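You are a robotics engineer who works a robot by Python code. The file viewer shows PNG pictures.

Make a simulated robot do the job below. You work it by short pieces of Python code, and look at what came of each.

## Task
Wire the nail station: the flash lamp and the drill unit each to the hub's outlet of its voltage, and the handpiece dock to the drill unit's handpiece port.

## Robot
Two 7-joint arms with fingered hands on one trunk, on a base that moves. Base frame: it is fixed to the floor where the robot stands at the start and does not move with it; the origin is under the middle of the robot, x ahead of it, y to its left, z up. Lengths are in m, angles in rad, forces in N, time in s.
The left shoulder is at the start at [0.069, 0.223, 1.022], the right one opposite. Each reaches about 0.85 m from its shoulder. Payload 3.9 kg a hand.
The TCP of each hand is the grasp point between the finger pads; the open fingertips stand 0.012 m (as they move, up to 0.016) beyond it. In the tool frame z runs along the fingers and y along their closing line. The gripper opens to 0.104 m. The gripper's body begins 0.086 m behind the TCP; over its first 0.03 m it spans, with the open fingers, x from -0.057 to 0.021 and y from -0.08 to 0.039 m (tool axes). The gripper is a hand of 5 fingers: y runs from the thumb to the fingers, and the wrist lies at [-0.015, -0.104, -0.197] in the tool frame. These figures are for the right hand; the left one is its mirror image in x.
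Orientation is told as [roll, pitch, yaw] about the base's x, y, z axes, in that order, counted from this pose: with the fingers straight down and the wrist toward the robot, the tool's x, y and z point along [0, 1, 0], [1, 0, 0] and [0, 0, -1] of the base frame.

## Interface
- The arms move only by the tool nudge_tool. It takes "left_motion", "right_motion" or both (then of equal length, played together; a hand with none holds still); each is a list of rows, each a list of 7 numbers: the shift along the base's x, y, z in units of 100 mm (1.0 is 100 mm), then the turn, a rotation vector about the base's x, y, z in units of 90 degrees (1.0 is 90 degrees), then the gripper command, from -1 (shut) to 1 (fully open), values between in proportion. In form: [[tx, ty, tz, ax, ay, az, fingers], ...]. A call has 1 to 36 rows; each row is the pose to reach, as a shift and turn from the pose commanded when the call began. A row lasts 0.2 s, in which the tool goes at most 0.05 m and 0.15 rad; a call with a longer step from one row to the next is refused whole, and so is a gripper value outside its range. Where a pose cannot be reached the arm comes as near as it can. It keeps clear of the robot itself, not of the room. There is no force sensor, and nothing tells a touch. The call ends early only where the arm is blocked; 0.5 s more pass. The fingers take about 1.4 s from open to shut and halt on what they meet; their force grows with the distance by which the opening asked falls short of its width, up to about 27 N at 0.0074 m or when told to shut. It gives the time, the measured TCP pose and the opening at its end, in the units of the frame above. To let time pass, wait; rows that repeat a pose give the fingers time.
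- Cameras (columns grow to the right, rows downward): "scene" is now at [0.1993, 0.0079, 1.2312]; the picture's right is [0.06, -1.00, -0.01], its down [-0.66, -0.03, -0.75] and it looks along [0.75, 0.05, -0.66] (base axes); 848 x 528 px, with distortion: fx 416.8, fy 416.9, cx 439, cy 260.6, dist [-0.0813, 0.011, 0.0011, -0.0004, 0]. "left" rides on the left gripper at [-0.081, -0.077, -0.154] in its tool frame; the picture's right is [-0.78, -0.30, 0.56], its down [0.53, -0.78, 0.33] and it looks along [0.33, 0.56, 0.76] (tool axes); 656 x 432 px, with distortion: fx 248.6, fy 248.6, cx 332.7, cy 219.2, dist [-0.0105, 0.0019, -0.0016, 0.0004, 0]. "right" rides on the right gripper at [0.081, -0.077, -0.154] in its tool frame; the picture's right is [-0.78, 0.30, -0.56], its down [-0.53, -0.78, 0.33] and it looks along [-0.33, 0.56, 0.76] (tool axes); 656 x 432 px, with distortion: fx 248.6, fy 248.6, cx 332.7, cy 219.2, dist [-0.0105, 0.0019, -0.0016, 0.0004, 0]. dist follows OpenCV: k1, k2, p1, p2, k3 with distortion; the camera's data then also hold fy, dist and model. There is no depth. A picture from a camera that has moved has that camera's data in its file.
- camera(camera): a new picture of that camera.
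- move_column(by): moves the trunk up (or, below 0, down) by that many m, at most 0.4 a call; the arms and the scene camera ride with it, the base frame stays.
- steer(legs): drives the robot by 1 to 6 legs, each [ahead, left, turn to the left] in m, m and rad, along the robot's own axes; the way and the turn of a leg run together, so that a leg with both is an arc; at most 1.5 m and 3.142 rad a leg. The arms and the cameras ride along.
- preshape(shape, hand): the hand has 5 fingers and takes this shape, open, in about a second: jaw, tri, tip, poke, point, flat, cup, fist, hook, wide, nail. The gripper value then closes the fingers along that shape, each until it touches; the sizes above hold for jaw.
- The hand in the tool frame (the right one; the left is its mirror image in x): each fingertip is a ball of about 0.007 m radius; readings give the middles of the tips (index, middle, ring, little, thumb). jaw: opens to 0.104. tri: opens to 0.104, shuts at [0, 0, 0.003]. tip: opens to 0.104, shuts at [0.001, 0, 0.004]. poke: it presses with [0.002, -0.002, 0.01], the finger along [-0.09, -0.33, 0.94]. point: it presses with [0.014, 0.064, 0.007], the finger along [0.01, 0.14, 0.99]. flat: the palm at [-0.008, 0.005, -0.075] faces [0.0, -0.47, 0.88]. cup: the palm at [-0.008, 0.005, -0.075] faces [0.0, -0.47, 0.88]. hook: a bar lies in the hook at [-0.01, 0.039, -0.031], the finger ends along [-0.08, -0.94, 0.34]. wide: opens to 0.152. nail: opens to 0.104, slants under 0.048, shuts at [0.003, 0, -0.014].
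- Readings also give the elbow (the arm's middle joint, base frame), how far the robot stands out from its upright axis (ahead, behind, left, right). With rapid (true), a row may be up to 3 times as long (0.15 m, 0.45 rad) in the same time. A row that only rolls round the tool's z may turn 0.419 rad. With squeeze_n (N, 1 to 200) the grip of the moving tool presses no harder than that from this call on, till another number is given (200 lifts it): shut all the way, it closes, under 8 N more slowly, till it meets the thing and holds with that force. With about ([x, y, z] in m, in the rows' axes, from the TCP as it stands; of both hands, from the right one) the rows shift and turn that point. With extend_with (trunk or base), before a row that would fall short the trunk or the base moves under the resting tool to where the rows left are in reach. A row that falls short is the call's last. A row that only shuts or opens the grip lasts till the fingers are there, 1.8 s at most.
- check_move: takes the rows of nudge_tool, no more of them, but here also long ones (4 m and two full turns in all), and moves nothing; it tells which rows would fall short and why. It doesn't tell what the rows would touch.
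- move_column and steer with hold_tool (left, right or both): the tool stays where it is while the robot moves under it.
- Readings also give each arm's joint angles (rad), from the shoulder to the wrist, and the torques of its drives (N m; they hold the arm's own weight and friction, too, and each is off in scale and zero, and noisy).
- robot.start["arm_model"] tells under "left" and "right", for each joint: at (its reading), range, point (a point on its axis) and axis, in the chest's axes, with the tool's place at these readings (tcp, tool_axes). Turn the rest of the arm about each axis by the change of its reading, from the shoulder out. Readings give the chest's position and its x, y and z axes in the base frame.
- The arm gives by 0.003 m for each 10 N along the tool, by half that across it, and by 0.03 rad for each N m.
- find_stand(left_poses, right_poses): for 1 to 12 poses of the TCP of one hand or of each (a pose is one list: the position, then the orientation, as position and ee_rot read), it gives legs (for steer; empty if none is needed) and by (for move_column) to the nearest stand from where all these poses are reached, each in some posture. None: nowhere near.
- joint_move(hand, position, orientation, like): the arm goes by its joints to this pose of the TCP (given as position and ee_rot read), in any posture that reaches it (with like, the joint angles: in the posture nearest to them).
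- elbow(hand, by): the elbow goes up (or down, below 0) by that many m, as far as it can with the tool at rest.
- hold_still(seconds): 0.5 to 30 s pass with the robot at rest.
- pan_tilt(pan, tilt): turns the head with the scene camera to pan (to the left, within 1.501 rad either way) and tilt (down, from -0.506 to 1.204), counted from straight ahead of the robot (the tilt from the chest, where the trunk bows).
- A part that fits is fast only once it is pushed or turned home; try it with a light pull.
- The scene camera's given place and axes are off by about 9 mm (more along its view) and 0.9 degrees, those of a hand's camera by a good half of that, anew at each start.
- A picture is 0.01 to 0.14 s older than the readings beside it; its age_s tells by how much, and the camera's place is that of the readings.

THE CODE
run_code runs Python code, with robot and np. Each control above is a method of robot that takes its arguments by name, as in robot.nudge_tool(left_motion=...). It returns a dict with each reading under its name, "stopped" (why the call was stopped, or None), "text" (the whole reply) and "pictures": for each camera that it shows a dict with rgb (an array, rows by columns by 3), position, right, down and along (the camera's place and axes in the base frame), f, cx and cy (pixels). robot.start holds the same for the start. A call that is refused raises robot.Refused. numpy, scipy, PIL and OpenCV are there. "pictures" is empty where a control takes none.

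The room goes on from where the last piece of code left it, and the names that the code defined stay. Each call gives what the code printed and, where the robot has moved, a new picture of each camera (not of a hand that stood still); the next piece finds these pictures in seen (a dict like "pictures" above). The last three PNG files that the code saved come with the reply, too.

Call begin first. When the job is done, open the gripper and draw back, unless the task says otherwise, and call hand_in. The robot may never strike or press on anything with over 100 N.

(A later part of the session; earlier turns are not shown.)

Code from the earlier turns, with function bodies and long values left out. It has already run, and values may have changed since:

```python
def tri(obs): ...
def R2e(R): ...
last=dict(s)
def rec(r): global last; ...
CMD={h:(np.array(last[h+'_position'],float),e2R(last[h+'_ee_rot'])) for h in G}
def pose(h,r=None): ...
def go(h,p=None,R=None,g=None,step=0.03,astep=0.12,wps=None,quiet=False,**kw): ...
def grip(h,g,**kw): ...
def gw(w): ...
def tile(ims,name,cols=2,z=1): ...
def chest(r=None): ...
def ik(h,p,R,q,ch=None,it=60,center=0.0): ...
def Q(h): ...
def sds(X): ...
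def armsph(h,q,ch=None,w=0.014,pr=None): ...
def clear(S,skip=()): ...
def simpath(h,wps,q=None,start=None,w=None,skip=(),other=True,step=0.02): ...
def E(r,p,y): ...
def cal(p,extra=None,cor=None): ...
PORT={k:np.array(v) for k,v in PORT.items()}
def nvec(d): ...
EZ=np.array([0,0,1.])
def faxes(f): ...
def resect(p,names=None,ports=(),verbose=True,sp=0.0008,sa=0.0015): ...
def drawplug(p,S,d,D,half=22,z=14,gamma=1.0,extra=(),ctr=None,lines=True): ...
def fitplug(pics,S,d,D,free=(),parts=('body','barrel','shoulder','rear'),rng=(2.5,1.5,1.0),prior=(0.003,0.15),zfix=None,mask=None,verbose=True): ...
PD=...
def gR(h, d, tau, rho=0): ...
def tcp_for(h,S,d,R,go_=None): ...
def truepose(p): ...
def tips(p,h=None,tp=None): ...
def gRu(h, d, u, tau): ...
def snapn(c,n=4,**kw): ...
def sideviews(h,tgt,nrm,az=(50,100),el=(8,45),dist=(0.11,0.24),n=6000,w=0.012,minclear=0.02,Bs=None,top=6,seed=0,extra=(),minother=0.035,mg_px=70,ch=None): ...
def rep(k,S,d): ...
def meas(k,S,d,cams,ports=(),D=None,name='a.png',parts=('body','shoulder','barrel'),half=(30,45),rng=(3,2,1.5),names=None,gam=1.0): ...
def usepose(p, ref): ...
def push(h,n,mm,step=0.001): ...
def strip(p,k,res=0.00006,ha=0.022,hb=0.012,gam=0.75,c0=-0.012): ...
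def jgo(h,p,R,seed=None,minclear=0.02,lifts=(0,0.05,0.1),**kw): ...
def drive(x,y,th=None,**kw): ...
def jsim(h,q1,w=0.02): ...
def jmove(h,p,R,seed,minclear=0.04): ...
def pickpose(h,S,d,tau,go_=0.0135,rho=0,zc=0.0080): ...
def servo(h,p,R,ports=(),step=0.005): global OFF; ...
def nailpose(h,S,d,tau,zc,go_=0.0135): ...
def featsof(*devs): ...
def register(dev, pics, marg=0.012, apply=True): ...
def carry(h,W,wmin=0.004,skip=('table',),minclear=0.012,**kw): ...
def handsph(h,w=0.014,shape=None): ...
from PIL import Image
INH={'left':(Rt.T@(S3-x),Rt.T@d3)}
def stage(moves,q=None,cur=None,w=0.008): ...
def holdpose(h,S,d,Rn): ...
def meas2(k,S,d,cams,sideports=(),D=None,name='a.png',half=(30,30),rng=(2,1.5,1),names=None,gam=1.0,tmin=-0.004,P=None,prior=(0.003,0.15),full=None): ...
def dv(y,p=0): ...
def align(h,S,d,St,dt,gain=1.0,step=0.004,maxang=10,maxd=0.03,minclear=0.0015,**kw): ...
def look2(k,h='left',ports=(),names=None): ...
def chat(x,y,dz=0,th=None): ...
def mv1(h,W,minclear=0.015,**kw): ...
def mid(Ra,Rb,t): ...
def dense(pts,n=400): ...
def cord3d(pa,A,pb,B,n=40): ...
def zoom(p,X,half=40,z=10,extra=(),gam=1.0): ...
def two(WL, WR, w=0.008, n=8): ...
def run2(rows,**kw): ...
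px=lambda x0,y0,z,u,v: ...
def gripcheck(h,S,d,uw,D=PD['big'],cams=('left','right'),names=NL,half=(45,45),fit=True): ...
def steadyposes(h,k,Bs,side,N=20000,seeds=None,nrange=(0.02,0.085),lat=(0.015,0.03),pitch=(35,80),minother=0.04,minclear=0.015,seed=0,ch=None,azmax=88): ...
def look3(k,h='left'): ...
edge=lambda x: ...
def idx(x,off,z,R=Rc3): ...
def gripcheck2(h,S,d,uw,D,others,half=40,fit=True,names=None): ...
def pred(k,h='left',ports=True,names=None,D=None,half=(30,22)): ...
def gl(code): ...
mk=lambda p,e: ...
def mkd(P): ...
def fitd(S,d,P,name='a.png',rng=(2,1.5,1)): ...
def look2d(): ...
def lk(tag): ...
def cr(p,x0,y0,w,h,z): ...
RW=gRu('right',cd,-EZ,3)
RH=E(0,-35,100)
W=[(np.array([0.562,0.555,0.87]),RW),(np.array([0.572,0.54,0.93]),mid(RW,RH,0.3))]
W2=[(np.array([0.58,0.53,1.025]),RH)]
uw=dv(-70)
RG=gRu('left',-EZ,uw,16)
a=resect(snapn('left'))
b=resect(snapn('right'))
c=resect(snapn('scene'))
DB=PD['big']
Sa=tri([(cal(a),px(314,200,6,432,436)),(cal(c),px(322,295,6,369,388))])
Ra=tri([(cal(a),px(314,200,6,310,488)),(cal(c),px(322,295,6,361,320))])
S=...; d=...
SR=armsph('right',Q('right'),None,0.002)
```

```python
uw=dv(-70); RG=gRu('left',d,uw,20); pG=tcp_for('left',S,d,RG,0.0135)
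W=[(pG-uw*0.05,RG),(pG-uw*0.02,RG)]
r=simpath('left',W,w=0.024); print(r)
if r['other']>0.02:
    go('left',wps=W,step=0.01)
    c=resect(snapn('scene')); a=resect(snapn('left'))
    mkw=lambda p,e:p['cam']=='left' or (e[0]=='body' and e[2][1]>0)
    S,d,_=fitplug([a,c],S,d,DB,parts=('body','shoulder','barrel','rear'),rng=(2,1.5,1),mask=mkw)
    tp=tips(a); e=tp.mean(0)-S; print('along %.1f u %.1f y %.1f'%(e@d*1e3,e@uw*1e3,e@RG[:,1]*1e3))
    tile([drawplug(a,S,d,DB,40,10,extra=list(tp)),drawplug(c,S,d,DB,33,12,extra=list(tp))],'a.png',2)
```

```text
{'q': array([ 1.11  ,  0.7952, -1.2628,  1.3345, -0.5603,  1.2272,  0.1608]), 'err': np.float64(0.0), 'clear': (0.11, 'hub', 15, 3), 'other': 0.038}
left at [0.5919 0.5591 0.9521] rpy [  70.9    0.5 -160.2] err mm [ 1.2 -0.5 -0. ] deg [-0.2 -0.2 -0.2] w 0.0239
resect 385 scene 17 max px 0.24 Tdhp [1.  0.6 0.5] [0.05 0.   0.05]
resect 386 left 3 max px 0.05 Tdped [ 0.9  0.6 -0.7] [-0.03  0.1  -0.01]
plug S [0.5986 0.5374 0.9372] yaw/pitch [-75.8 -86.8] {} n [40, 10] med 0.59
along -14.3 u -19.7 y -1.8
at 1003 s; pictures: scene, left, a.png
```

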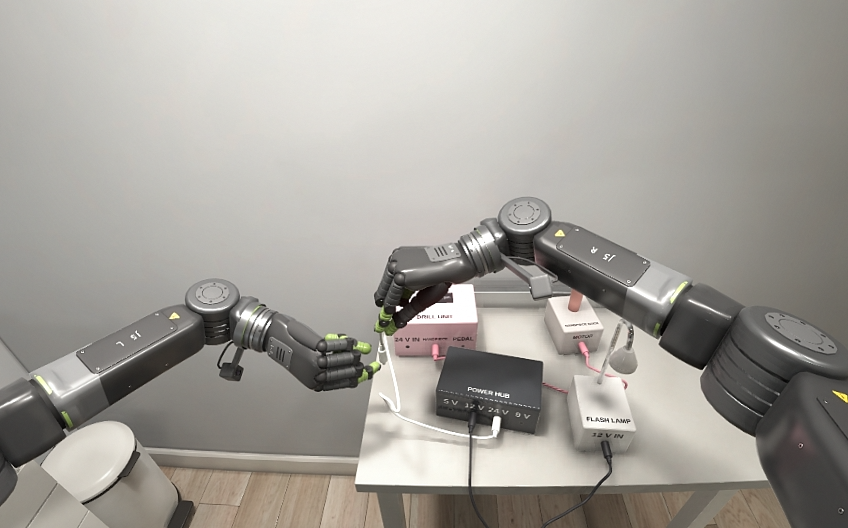

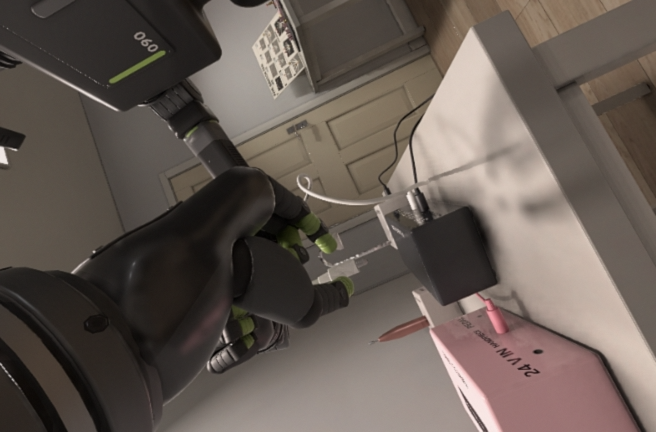

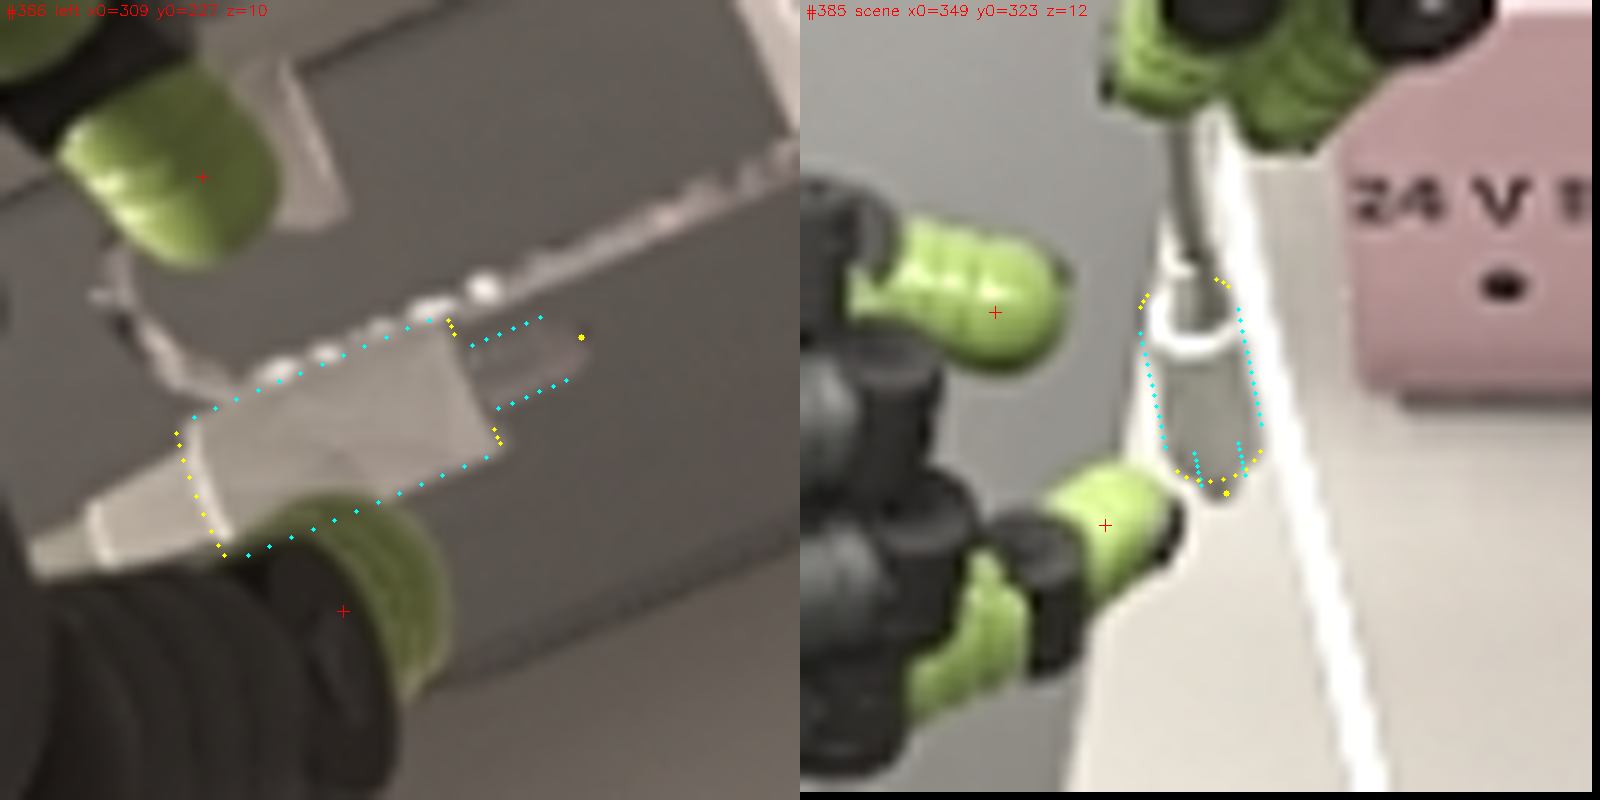

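```python
S=np.array([0.5987,0.5376,0.9373]); d=np.array([0.0101,-0.0078,-0.9999]); 
e=tp.mean(0)-(S-d*0.0135-RG[:,1]*0.0006)
go('left',CMD['left'][0]-e,step=0.004)
def chkw():
    c=resect(snapn('scene')); a=resect(snapn('left')); tp=tips(a); e=tp.mean(0)-S; print('along %.1f u %.1f y %.1f'%(e@d*1e3,(e-d*(e@d))@uw*1e3,e@RG[:,1]*1e3),last['right_position'])
    tile([drawplug(a,S,d,DB,40,10,extra=list(tp)),drawplug(c,S,d,DB,33,12,extra=list(tp))],'a.png',2); return a,c,tp,e
a,c,tp,e=chkw()
```

```text
left at [0.5961 0.5405 0.9526] rpy [  70.9    0.5 -160.2] err mm [-0.2 -0.6  0.1] deg [-0.2 -0.2 -0.2] w 0.0239
resect 387 scene 16 max px 0.22 Tdhp [1.  0.6 0.4] [ 0.05 -0.    0.06]
resect 388 left 3 max px 0.06 Tdped [ 0.4  0.2 -0.4] [ 0.    0.05 -0.01]
along -13.2 u -0.7 y 0.2 [0.5793, 0.5274, 1.0248]
at 1004 s; pictures: scene, left, a.png
```

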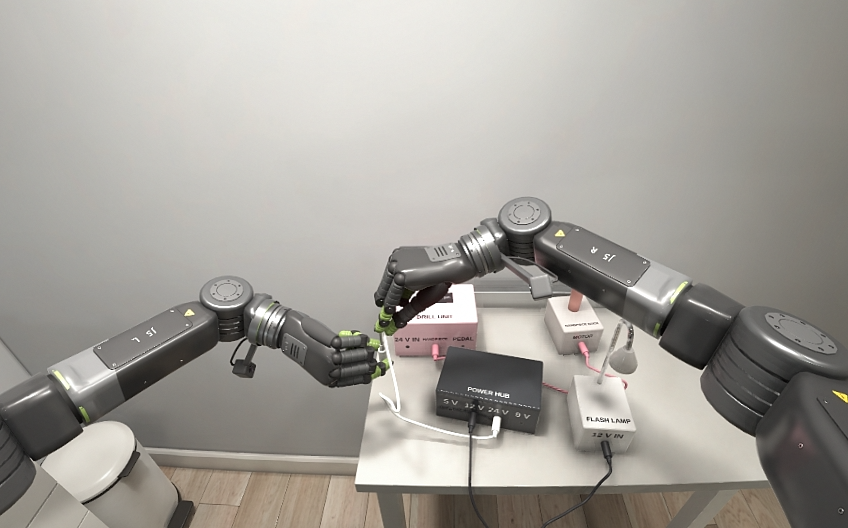

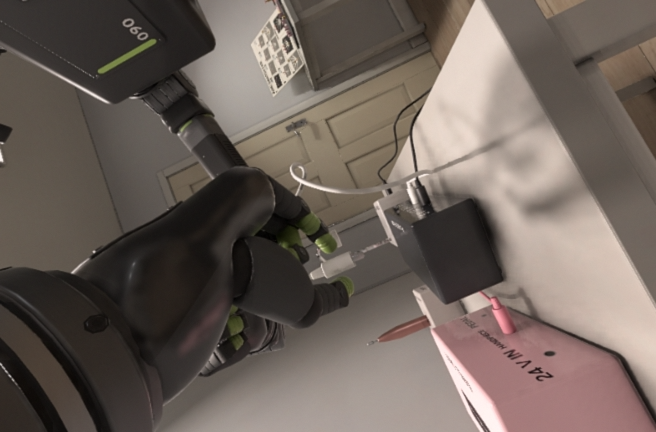

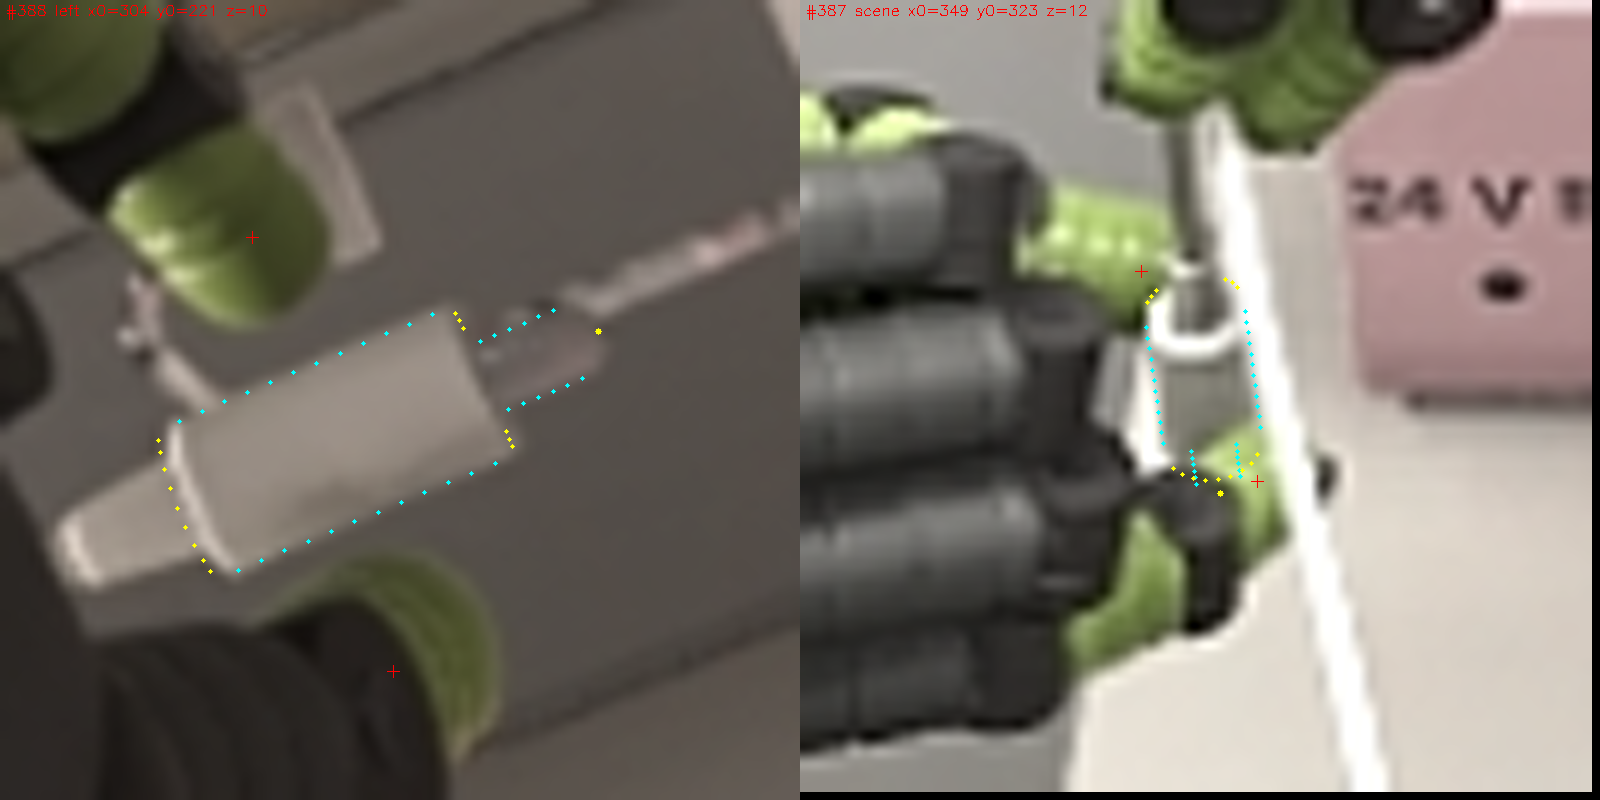

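```python
grip('left',-1,squeeze_n=8); rec(robot.hold_still(seconds=1.5)); print(last['left_grip_width'],last['left_fingertips'])
a,c,tp,e=chkw()
```

```text
left at [0.5961 0.5408 0.9527] rpy [  71.     0.5 -160.2] err mm [-0.2 -0.3  0.2] deg [-0.3 -0.2 -0.2] w 0.0113
0.0112 [[-0.0024, 0.0101, 0.0032], [0.0081, -0.0018, -0.0586], [0.0253, -0.0044, -0.0648], [0.037, -0.0058, -0.0709], [0.0001, -0.0124, 0.0018]]
resect 389 scene 17 max px 0.22 Tdhp [1.  0.6 0.4] [0.05 0.   0.05]
resect 390 left 3 max px 0.06 Tdped [ 0.4  0.2 -0.4] [ 0.01  0.05 -0.01]
along -12.6 u -2.0 y -0.3 [0.5793, 0.5274, 1.0248]
at 1007 s; pictures: scene, left, a.png
```

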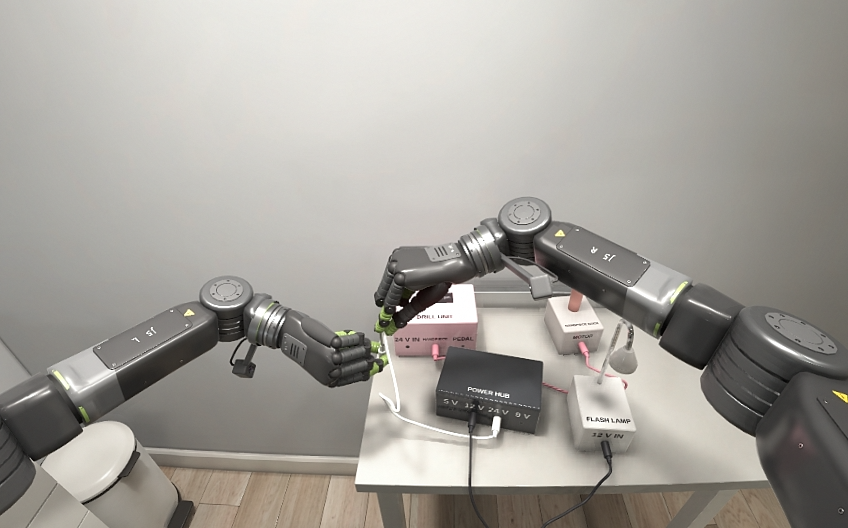

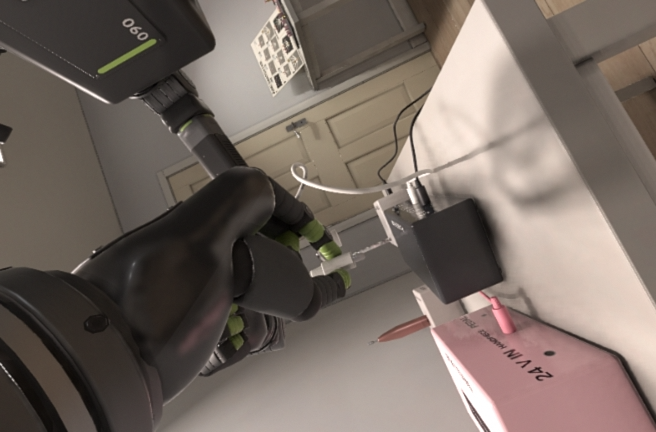

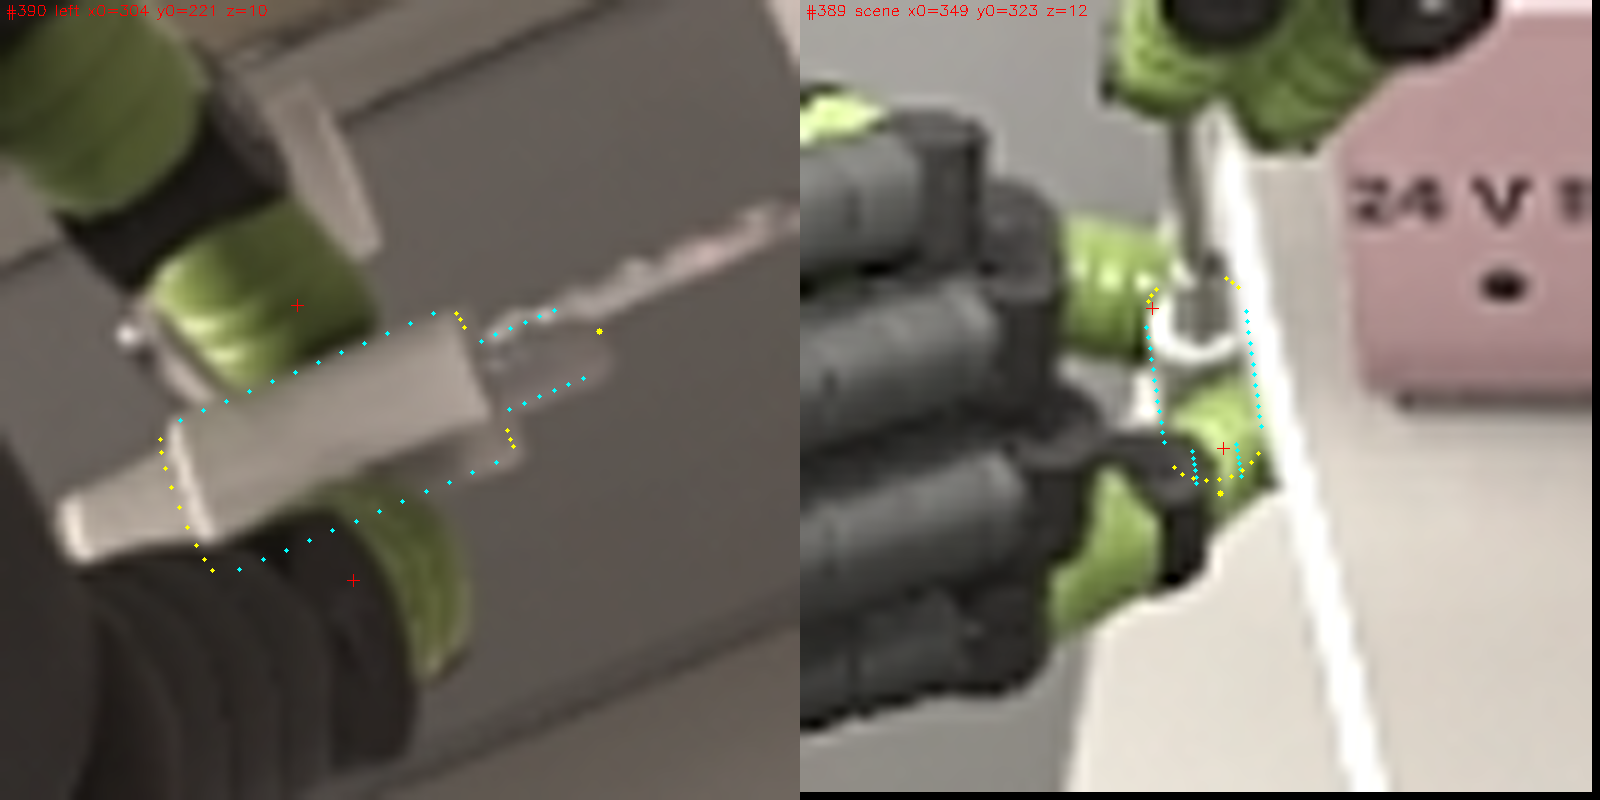

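```python
a0=a
grip('left',-1,squeeze_n=11); go('left',CMD['left'][0]+EZ*0.006-uw*0.004,step=0.002); rec(robot.hold_still(seconds=2.5)); print(last['left_grip_width'],last['left_fingertips'])
a=resect(snapn('left')); c=resect(snapn('scene')); b=snapn('right')
tile([cr(a0,300,230,80,70,9),cr(a,300,230,80,70,9)],'a.png',2)
tp=tips(a); tile([zoom(c,tp.mean(0),33,11,extra=list(tp)),zoom(b,tp.mean(0),33,11,extra=list(tp))],'b.png',2)
```

```text
left at [0.5961 0.5407 0.9527] rpy [  71.     0.5 -160.2] err mm [-0.2 -0.4  0.2] deg [-0.3 -0.2 -0.2] w 0.0112
left at [0.5951 0.5442 0.9585] rpy [  71.     0.5 -160.2] err mm [ 0.1 -0.6  0. ] deg [-0.3 -0.2 -0.2] w 0.0112
0.0112 [[-0.0009, 0.0103, 0.0027], [0.0081, -0.0018, -0.0586], [0.0247, -0.0045, -0.0646], [0.037, -0.0058, -0.0709], [0.0001, -0.0121, 0.0019]]
resect 391 left 3 max px 0.09 Tdped [-0.7  0.2  0.6] [ 0.01 -0.01  0.02]
resect 392 scene 17 max px 0.23 Tdhp [1.  0.6 0.5] [ 0.05 -0.    0.05]
at 1011 s; pictures: scene, left, a.png, b.png
```

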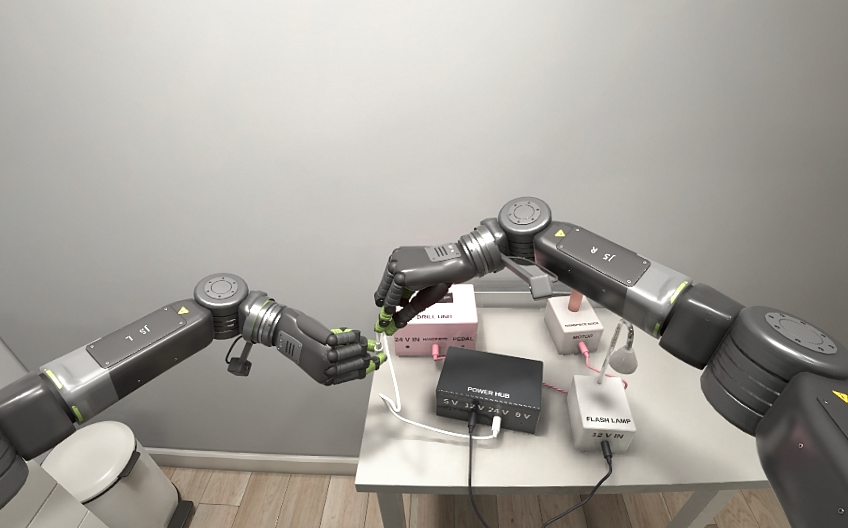

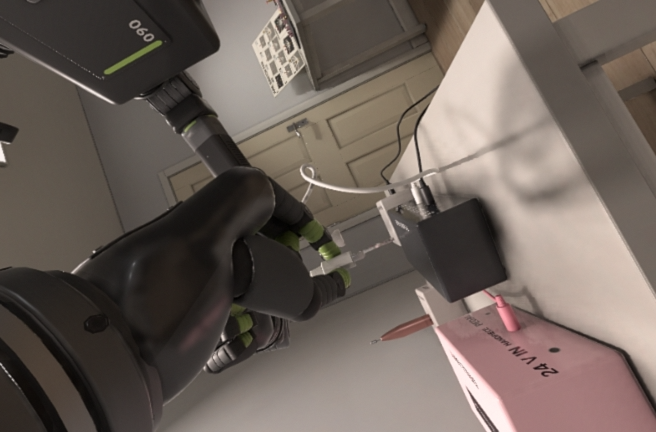

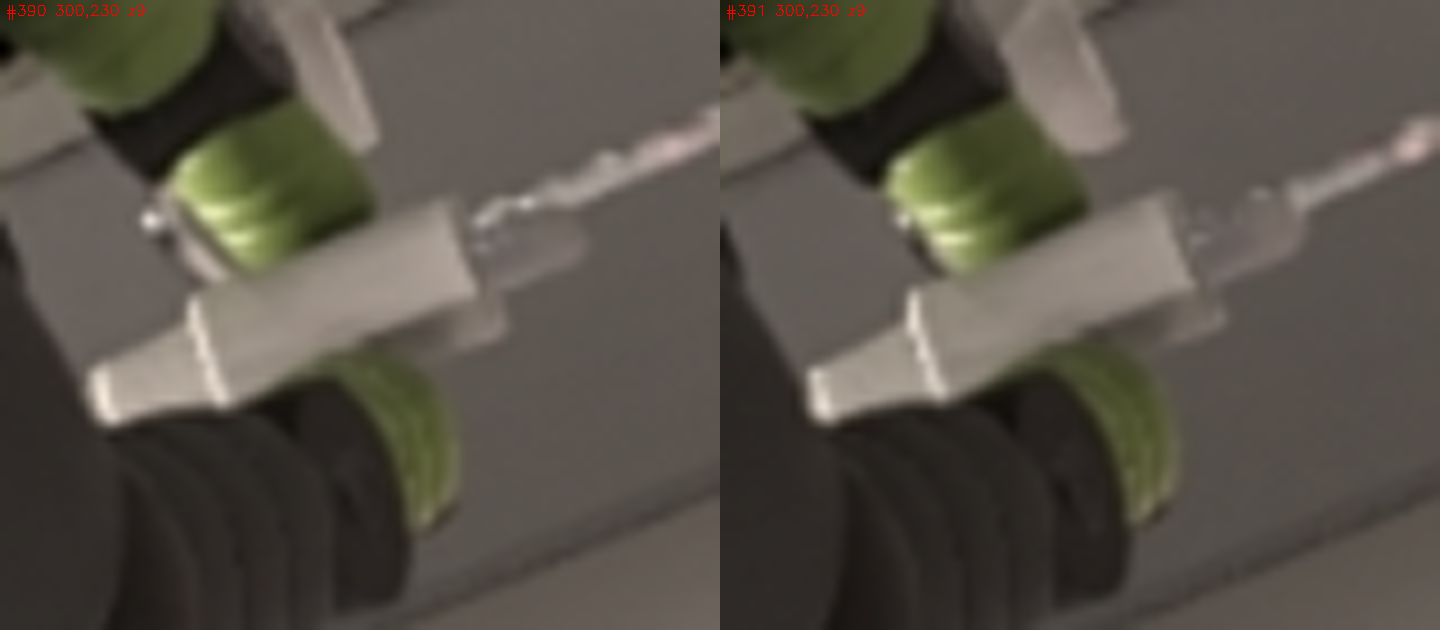

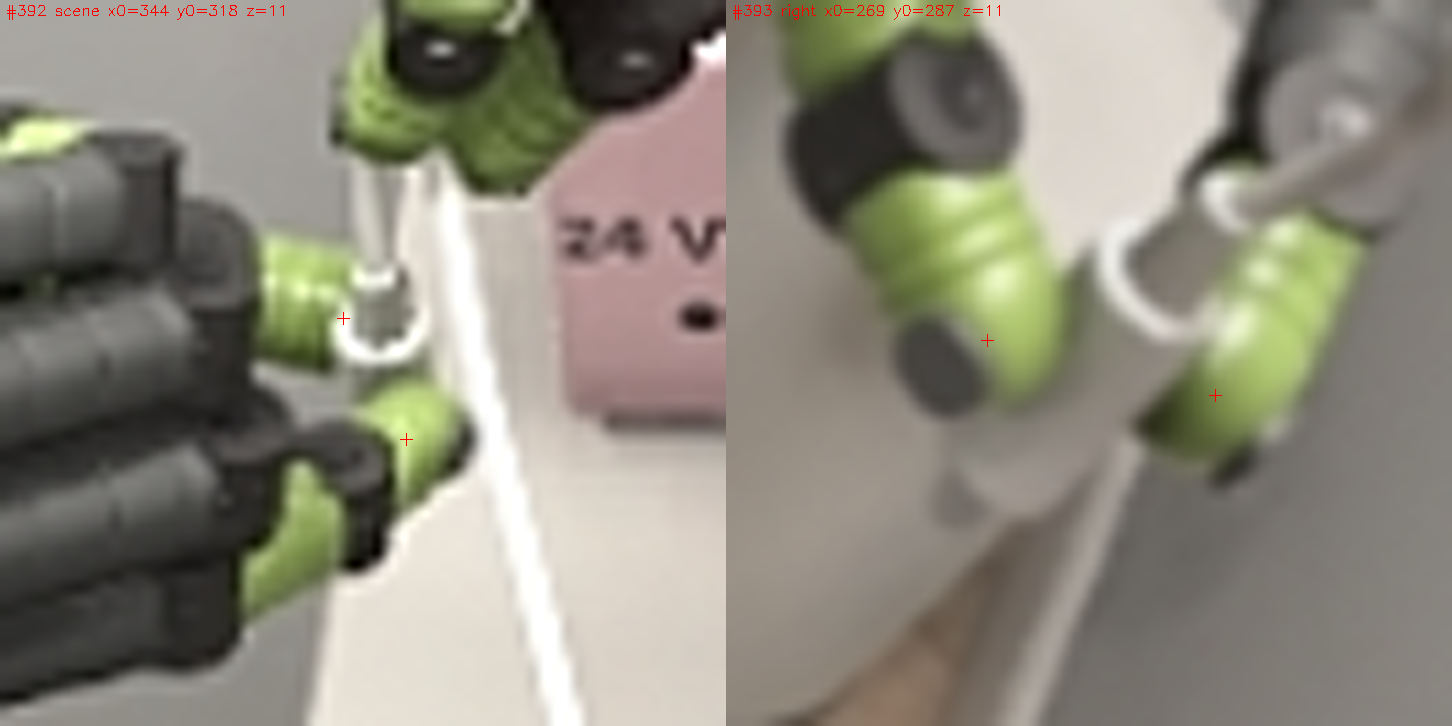

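```python
S=S+EZ*0.006-uw*0.0035
S,d,_=fitplug([a,c],S,d,DB,parts=('body','shoulder','barrel','rear'),rng=(2,1.5,1),mask=lambda p,e:(p['cam']=='left' and (e[0]!='body' or e[3]>-0.006 or e[3]<-0.02)) or (p['cam']=='scene' and e[0]=='rear'),prior=(0.001,0.03))
x,Rt=truepose(a); INH['left']=(Rt.T@(S-x),Rt.T@d); print(INH['left'])
im0=drawplug(a,S,d,DB,36,11)
grip('right',gw(0.024)); p,R=CMD['right']
go('right',p-R[:,2]*0.02-EZ*0.005,step=0.004); print(last['left_grip_width'])
go('right',p-R[:,2]*0.06-EZ*0.005+np.array([0,-0.02,0]),step=0.008); print(last['left_grip_width'])
a=resect(snapn('left')); x,Rt=truepose(a); S=x+Rt@INH['left'][0]; d=Rt@INH['left'][1]
tile([im0,drawplug(a,S,d,DB,36,11)],'a.png',2)
```

```text
plug S [0.5974 0.5415 0.9425] yaw/pitch [ 41.3 -87. ] {} n [26, 4] med 0.47
(array([-0.0129, -0.0006,  0.0092]), array([-0.9504, -0.0408,  0.3085]))
right at [0.5793 0.5274 1.0248] rpy [ -0.  -35.2 100.2] err mm [-0.7 -2.6 -0.2] deg [0.2 0.  0.2] w 0.0261
right at [0.5809 0.5149 1.0363] rpy [ -0.  -35.2 100.2] err mm [-1.1 -3.8 -0.1] deg [0.2 0.  0.2] w 0.0261
0.0112
right at [0.5849 0.4726 1.0683] rpy [ -0.  -35.2 100.2] err mm [-1.1 -3.5 -0.8] deg [0.2 0.  0.2] w 0.0261
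0.0112
resect 394 left 3 max px 0.11 Tdped [-0.7  0.2  0.7] [ 0.01 -0.    0.02]
at 1016 s; pictures: scene, right, a.png
```

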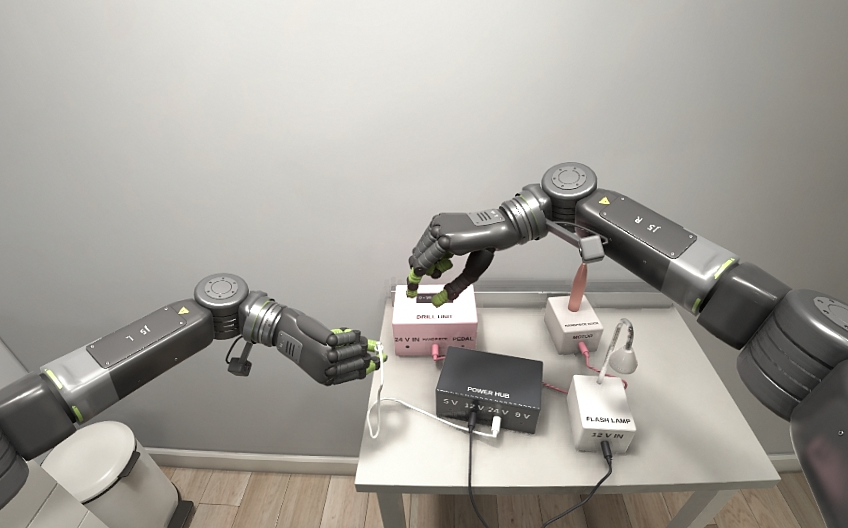

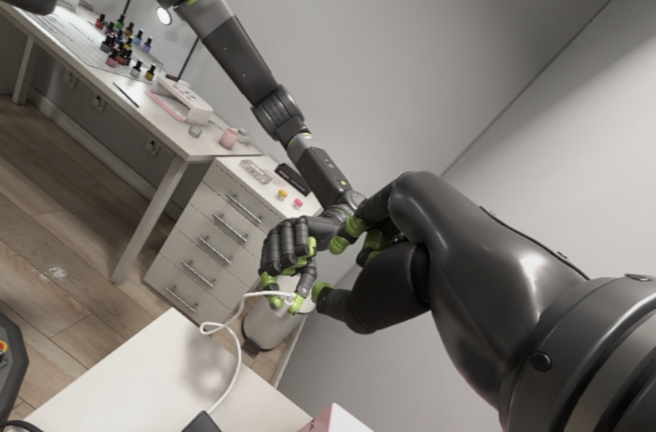

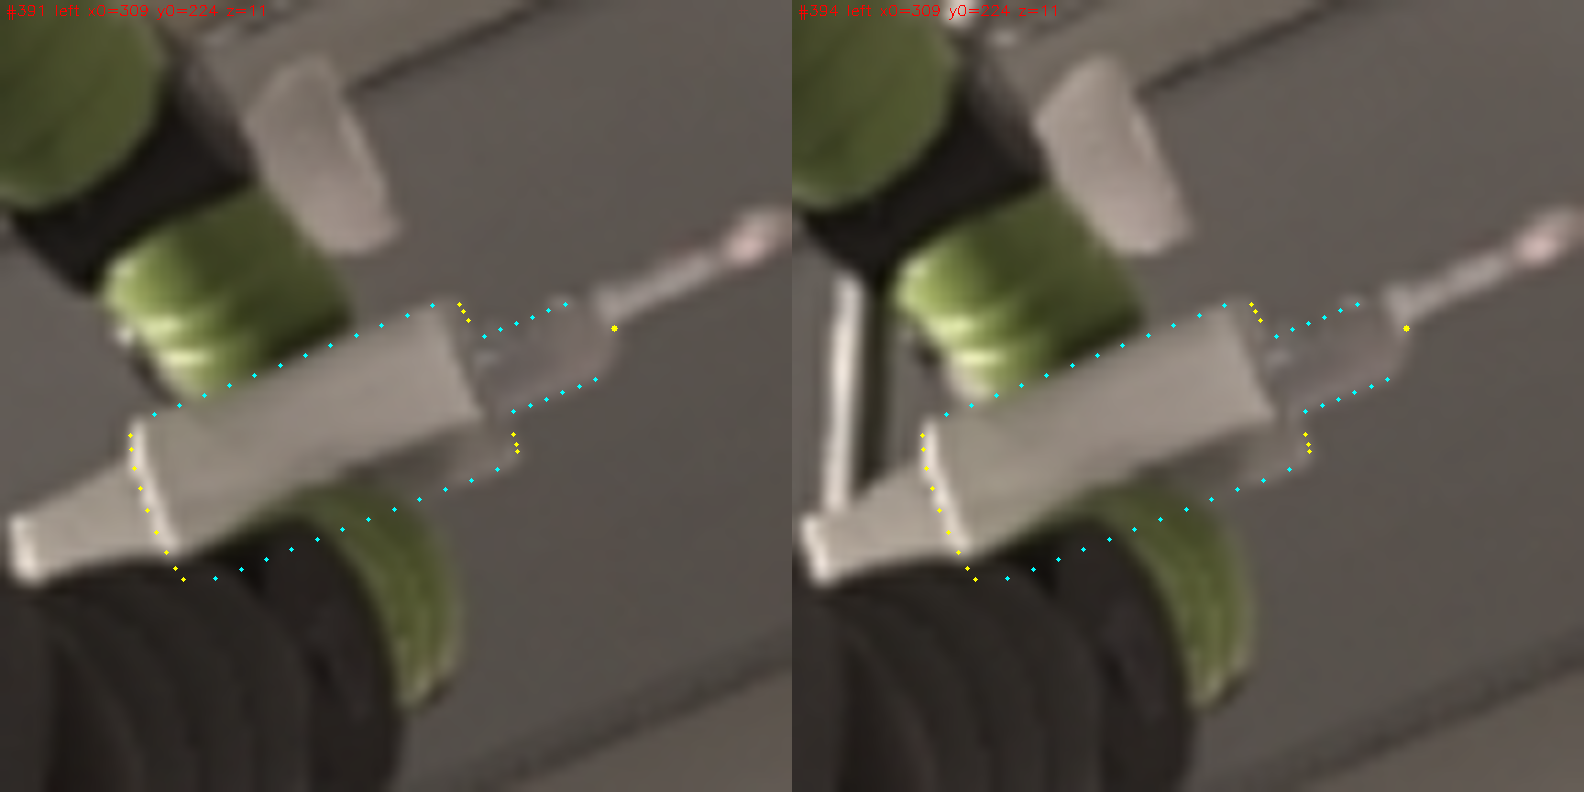

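```python
ch=chest(); nd,ld=nvec('drill'); Rc=CMD['left'][1]
for rho in (-40,-48,-55):
    pI,RI=holdpose('left',PORT['d24']-nd*0.018,nd,gR('left',nd,19,rho)); pE,_=holdpose('left',PORT['d24']+nd*0.001,nd,gR('left',nd,19,rho))
    WL=[(np.array([0.61,0.54,0.95]),mid(Rc,RI,0.5)),(np.array([0.64,0.525,0.92]),RI),(pI-nd*0.02+EZ*0.02,RI),(pI,RI)]
    r=simpath('left',WL,w=0.008,other=None); r2=simpath('left',[(pE,RI)],q=r['q'],start=WL[-1],w=0.008,other=None); print(rho,r,r2['q'].round(2))
    Sx=armsph('left',r2['q'],ch,0.008,(pE,RI)); D_=sds(Sx[:,:3]); print({k:(round(float((D_[k]-Sx[:,3]).min())*1e3),int((D_[k]-Sx[:,3]).argmin())) for k in('drill','table','hub','plug_dhp')})
```

```text
-40 {'q': array([ 1.4077,  0.3276, -1.7249,  1.1753, -1.8382,  1.1524, -0.3792]), 'err': np.float64(0.0), 'clear': (0.0148, 'table', 15, 21), 'other': 9} [ 1.4   0.28 -1.71  1.06 -1.81  1.15 -0.46]
{'drill': (5, 15), 'table': (15, 15), 'hub': (64, 11), 'plug_dhp': (32, 12)}
-48 {'q': array([ 1.3531,  0.399 , -1.6492,  1.2043, -1.8027,  1.063 , -0.4359]), 'err': np.float64(0.0), 'clear': (0.0135, 'table', 15, 21), 'other': 9} [ 1.35  0.35 -1.63  1.09 -1.77  1.06 -0.52]
{'drill': (5, 15), 'table': (14, 15), 'hub': (66, 12), 'plug_dhp': (33, 12)}
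-55 {'q': array([ 1.2978,  0.4504, -1.5815,  1.2139, -1.7519,  0.9863, -0.5063]), 'err': np.float64(0.0), 'clear': (0.0125, 'table', 15, 21), 'other': 9} [ 1.3   0.4  -1.56  1.1  -1.71  0.99 -0.59]
{'drill': (5, 15), 'table': (13, 15), 'hub': (67, 12), 'plug_dhp': (35, 12)}
at 1016 s; pictures: none, as the robot has not moved
```

```python
pI,RI=holdpose('left',PORT['d24']-nd*0.019,nd,gR('left',nd,19,-45)); pE,_=holdpose('left',PORT['d24']-nd*0.005,nd,gR('left',nd,19,-45))
WL=[(np.array([0.61,0.54,0.95]),mid(Rc,RI,0.5)),(np.array([0.64,0.525,0.92]),RI),(pI-nd*0.015+EZ*0.02,RI),(pI,RI)]
mv1('right',[([0.57,0.40,1.12],CMD['right'][1])])
ok=carry('left',WL[:2]); print(Q('left'))
r=simpath('left',WL[2:]+[(pE,RI)],w=0.008); Bs=armsph('left',r['q'],None,0.008,(pE,RI))
SV=sideviews('right',PORT['d24']-nd*0.004,nd,az=(55,85),el=(18,40),dist=(0.12,0.24),n=30000,w=0.024,Bs=Bs,top=10,minclear=0.025)
for x in SV: print(round(x[0],2),x[1],np.degrees(R2e(x[2])).round(0),x[3].round(2),x[4],x[5])
print(Q('right'))
a=resect(snapn('left')); x,Rt=truepose(a); S=x+Rt@INH['left'][0]; d=Rt@INH['left'][1]; tile([drawplug(a,S,d,DB,36,11)],'a.png',1)
```

```text
right at [0.5695 0.3957 1.1207] rpy [ -0.  -35.2 100.2] err mm [-0.5 -4.3  0.7] deg [0.2 0.  0.2] w 0.0261
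left at [0.6101 0.5397 0.9504] rpy [ 47.8  40.4 162.1] err mm [ 0.1 -0.3  0.4] deg [-0.   0.4  0. ] w 0.0112
left at [0.6396 0.5225 0.9221] rpy [-15.7  45.2  86.9] err mm [-0.4 -2.5  2.1] deg [-0.3 -0.  -0.1] w 0.0112
[ 1.553  0.55  -1.681  1.581 -1.766  1.23  -0.232]
2.41 [0.8111 0.4881 0.9445] [-61.  -8. 100.] [ 1.25  0.03 -1.14  0.54 -0.93  0.62  0.7 ] (0.0368, 'shade', 30) (68, 38, 0.169, 0.043, 42)
2.46 [0.8136 0.4873 0.9592] [-66. -10.  97.] [ 1.19  0.08 -1.1   0.69 -0.97  0.48  0.71] (0.0273, 'shade', 30) (65, 39, 0.162, 0.039, 47)
2.78 [0.5686 0.5073 0.8672] [ -40.   33. -172.] [ 1.29  0.27 -1.46  1.22 -1.3   1.33  0.15] (0.031, 'hub', 26) (64, 37, 0.218, 0.048, 47)
2.83 [0.5736 0.5158 0.8869] [-52.  40. 180.] [ 1.22  0.36 -1.37  1.34 -1.31  1.18  0.09] (0.0337, 'shade', 31) (63, 35, 0.225, 0.037, 44)
2.87 [0.5613 0.5198 0.8889] [ -55.   52. -178.] [ 1.17  0.44 -1.37  1.51 -1.44  1.04  0.03] (0.0359, 'shade', 31) (58, 35, 0.232, 0.047, 45)
2.89 [0.5534 0.5482 0.8878] [ -71.   74. -175.] [ 1.02  0.42 -1.27  1.5  -1.46  0.94 -0.55] (0.0288, 'shade', 31) (56, 39, 0.199, 0.052, 49)
2.91 [0.566  0.5185 0.896 ] [-56.  50. 177.] [ 1.19  0.44 -1.38  1.52 -1.43  1.02  0.1 ] (0.0382, 'shade', 31) (58, 35, 0.239, 0.044, 43)
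2.93 [0.7847 0.4862 0.9637] [-48. -34.  99.] [ 1.27 -0.01 -1.03  0.3  -0.63  0.96  0.78] (0.0265, 'arc', 31) (63, 39, 0.197, 0.041, 45)
3.01 [0.5714 0.4964 0.9006] [ -52.   31. -178.] [ 1.25  0.33 -1.34  1.2  -1.18  1.37  0.05] (0.0259, 'arc', 31) (69, 35, 0.235, 0.05, 46)
3.05 [0.7858 0.4184 0.9491] [-59.  14.  89.] [ 1.51  0.27 -1.74  1.05 -1.67  0.36  1.84] (0.0422, 'drill', 15) (62, 38, 0.235, 0.072, 33)
[ 1.534  0.548 -1.293  1.101 -0.513  1.426  1.815]
resect 395 left 6 max px 0.24 TdrD [ 0.8 -0.6 -0.5] [-0.04 -0.1  -0.14]
at 1029 s; pictures: scene, right, left, a.png
```

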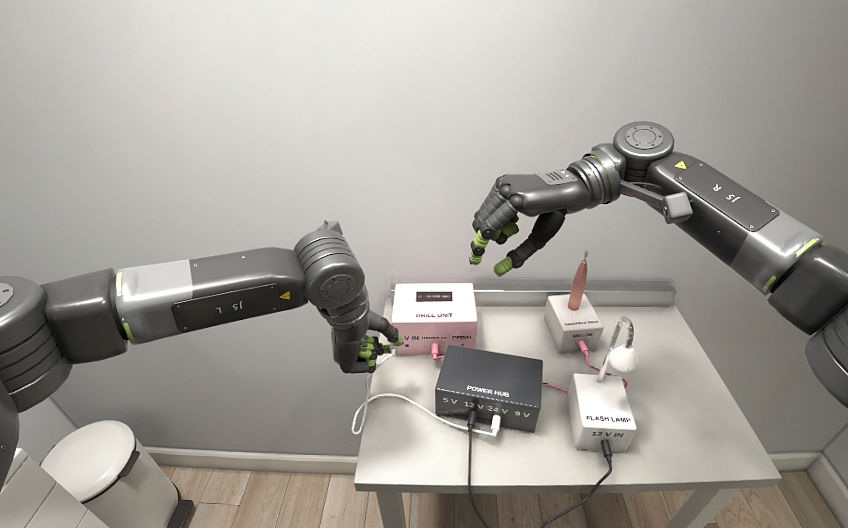

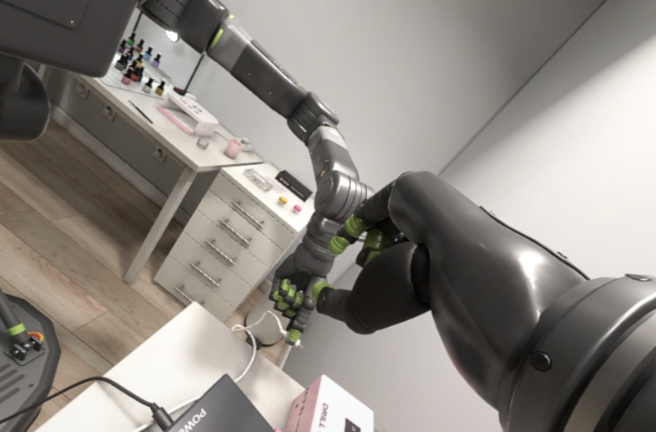

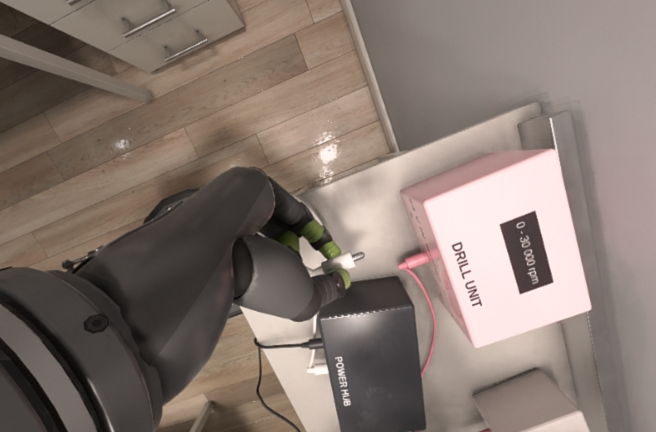

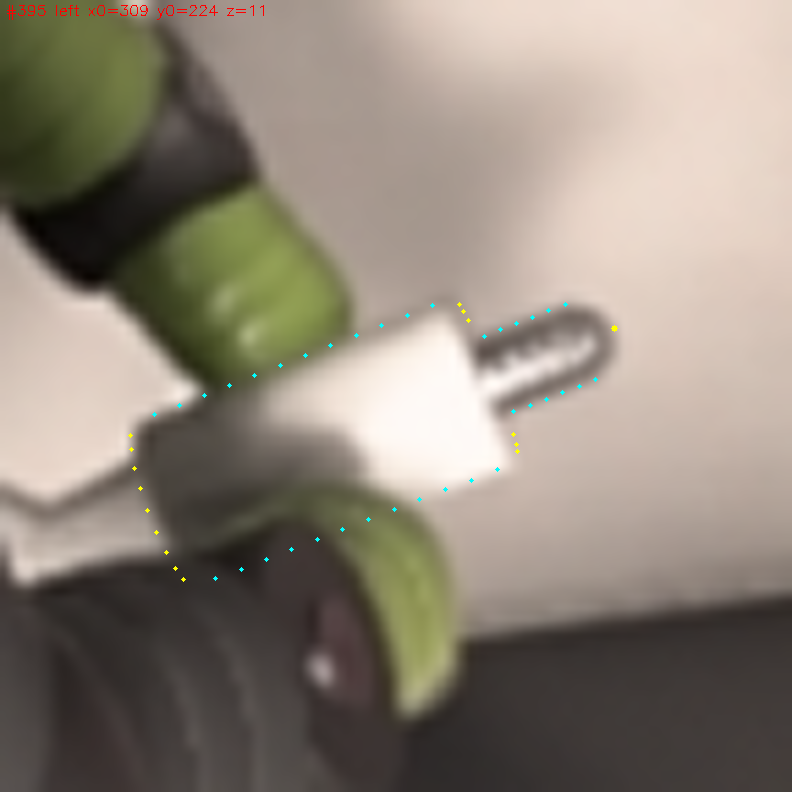

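```python
pV,RV=SV[0][1]+np.array([-0.005,0,0.008]),SV[0][2]; Rc2=CMD['right'][1]
W=[([0.66,0.38,1.12],mid(Rc2,RV,0.5)),([0.77,0.43,1.07],RV),(pV+[0,-0.02,0.05],RV),(pV,RV)]
ch=chest(); stage([('right',[w]) for w in W],w=0.024)
for w in W:
    if not mv1('right',[w],minclear=0.025,step=0.02): break
    print(Q('right'),clear(armsph('right',Q('right'),None,0.024)))
```

```text
right [ 1.57  0.57 -1.3   1.14 -0.76  1.1   1.53] 0.0 (0.1235, 'arc', 23, 4) 0.105 sep 0.248
right [ 1.43  0.39 -1.31  1.1  -1.06  0.56  1.22] 0.0 (0.0656, 'arc', 31, 6) 0.11 sep 0.22
right [ 1.32  0.16 -1.2   0.75 -1.01  0.6   0.94] 0.0 (0.0347, 'arc', 30, 4) 0.101 sep 0.194
right [ 1.24  0.07 -1.15  0.63 -0.98  0.59  0.79] 0.0 (0.0305, 'arc', 30, 1) 0.078 sep 0.173
right at [0.6594 0.3769 1.1207] rpy [-32.  -21.5 104.3] err mm [-0.6 -3.1  0.7] deg [ 0.1 -0.1  0.5] w 0.0261
[ 1.564  0.581 -1.278  1.152 -0.77   1.117  1.527] (0.1236, 'arc', 23)
right at [0.7695 0.4282 1.0682] rpy [-60.8  -8.  100. ] err mm [-0.5 -1.8 -1.8] deg [-0.   0.1  0.4] w 0.0261
[ 1.426  0.408 -1.3    1.11  -1.056  0.562  1.211] (0.0637, 'arc', 31)
right at [0.8063 0.4642 1.0028] rpy [-60.8  -8.  100. ] err mm [ 0.2 -3.9  0.3] deg [-0.   0.1  0.4] w 0.0261
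[ 1.321  0.178 -1.204  0.775 -0.998  0.602  0.937] (0.0327, 'arc', 30)
right at [0.8045 0.4852 0.9517] rpy [-60.8  -8.  100. ] err mm [-1.6 -2.9 -0.8] deg [-0.   0.1  0.4] w 0.0261
[ 1.241  0.094 -1.157  0.667 -0.974  0.588  0.791] (0.029, 'arc', 30)
at 1035 s; pictures: scene, right
```

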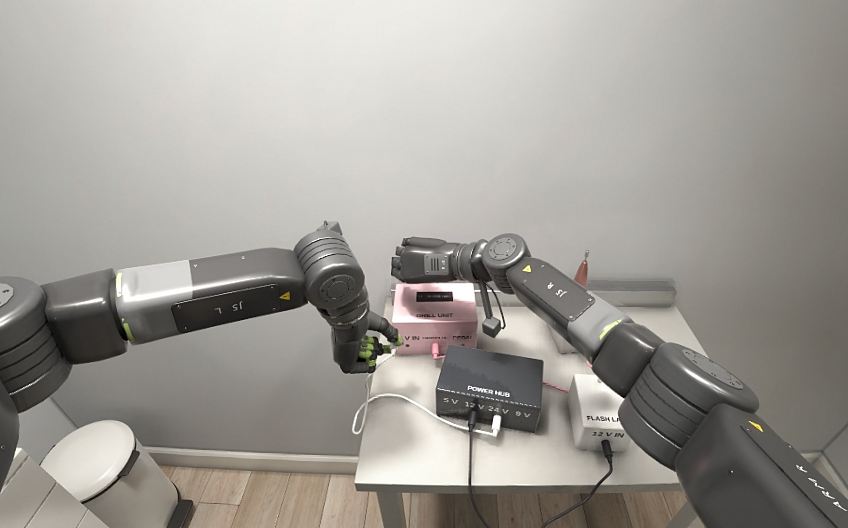

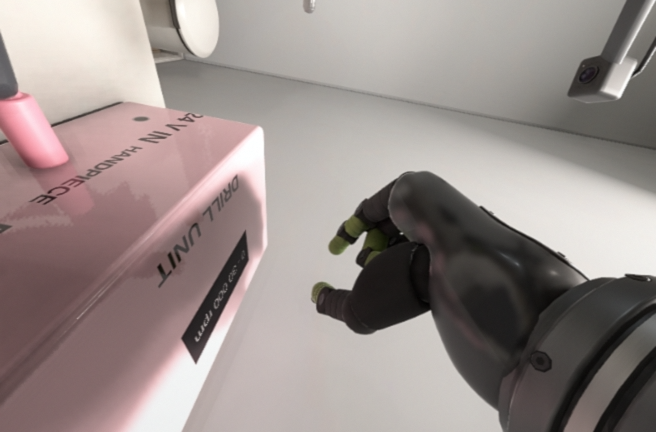

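```python
rec(robot.elbow(hand='right',by=0.05)); print(Q('right'),clear(armsph('right',Q('right'),None,0.024)),pose('right')[0]-CMD['right'][0])
Fd=featsof('drill'); print(Fd)
if carry('left',WL[2:],minclear=0.008,step=0.006):
    print(Q('left'),clear(armsph('right',Q('right'),None,0.024)))
    S,d,P_=pred('d24','left',ports=True,names=Fd,half=(30,40))
```

```text
[ 1.422  0.117 -1.724  0.67  -0.159  0.48   0.475] (0.0393, 'arc', 30) [ 0.0003 -0.0037  0.0006]
['Td24', 'Tdhp', 'Tdped', 'TdrA', 'TdrB', 'TdrC', 'TdrD']
left at [0.6723 0.5087 0.8523] rpy [-15.6  44.7  86.9] err mm [ 0.3  0.6 -1. ] deg [ 0.2  0.  -0.2] w 0.0112
left at [0.6859 0.5076 0.8323] rpy [-15.6  44.7  86.9] err mm [-1.   1.2 -1. ] deg [ 0.2  0.  -0.2] w 0.0112
[ 1.403  0.384 -1.707  1.229 -1.803  1.093 -0.389] (0.0381, 'arc', 30)
resect 396 left 4 max px 0.33 TdrD [ 0.5  0.1 -0.4] [ 0.06 -0.04 -0.08]
resect 397 right 7 max px 0.34 TdrD [ 0.6  0.6 -0.2] [ 0.03  0.04 -0.07]
tip: along -10.1 left 0.72 up 0.39 | shoulder: along -19.63 left 0.73 up 0.41 | yaw -0.1 pitch -0.1
at 1041 s; pictures: scene, left, b.png
```

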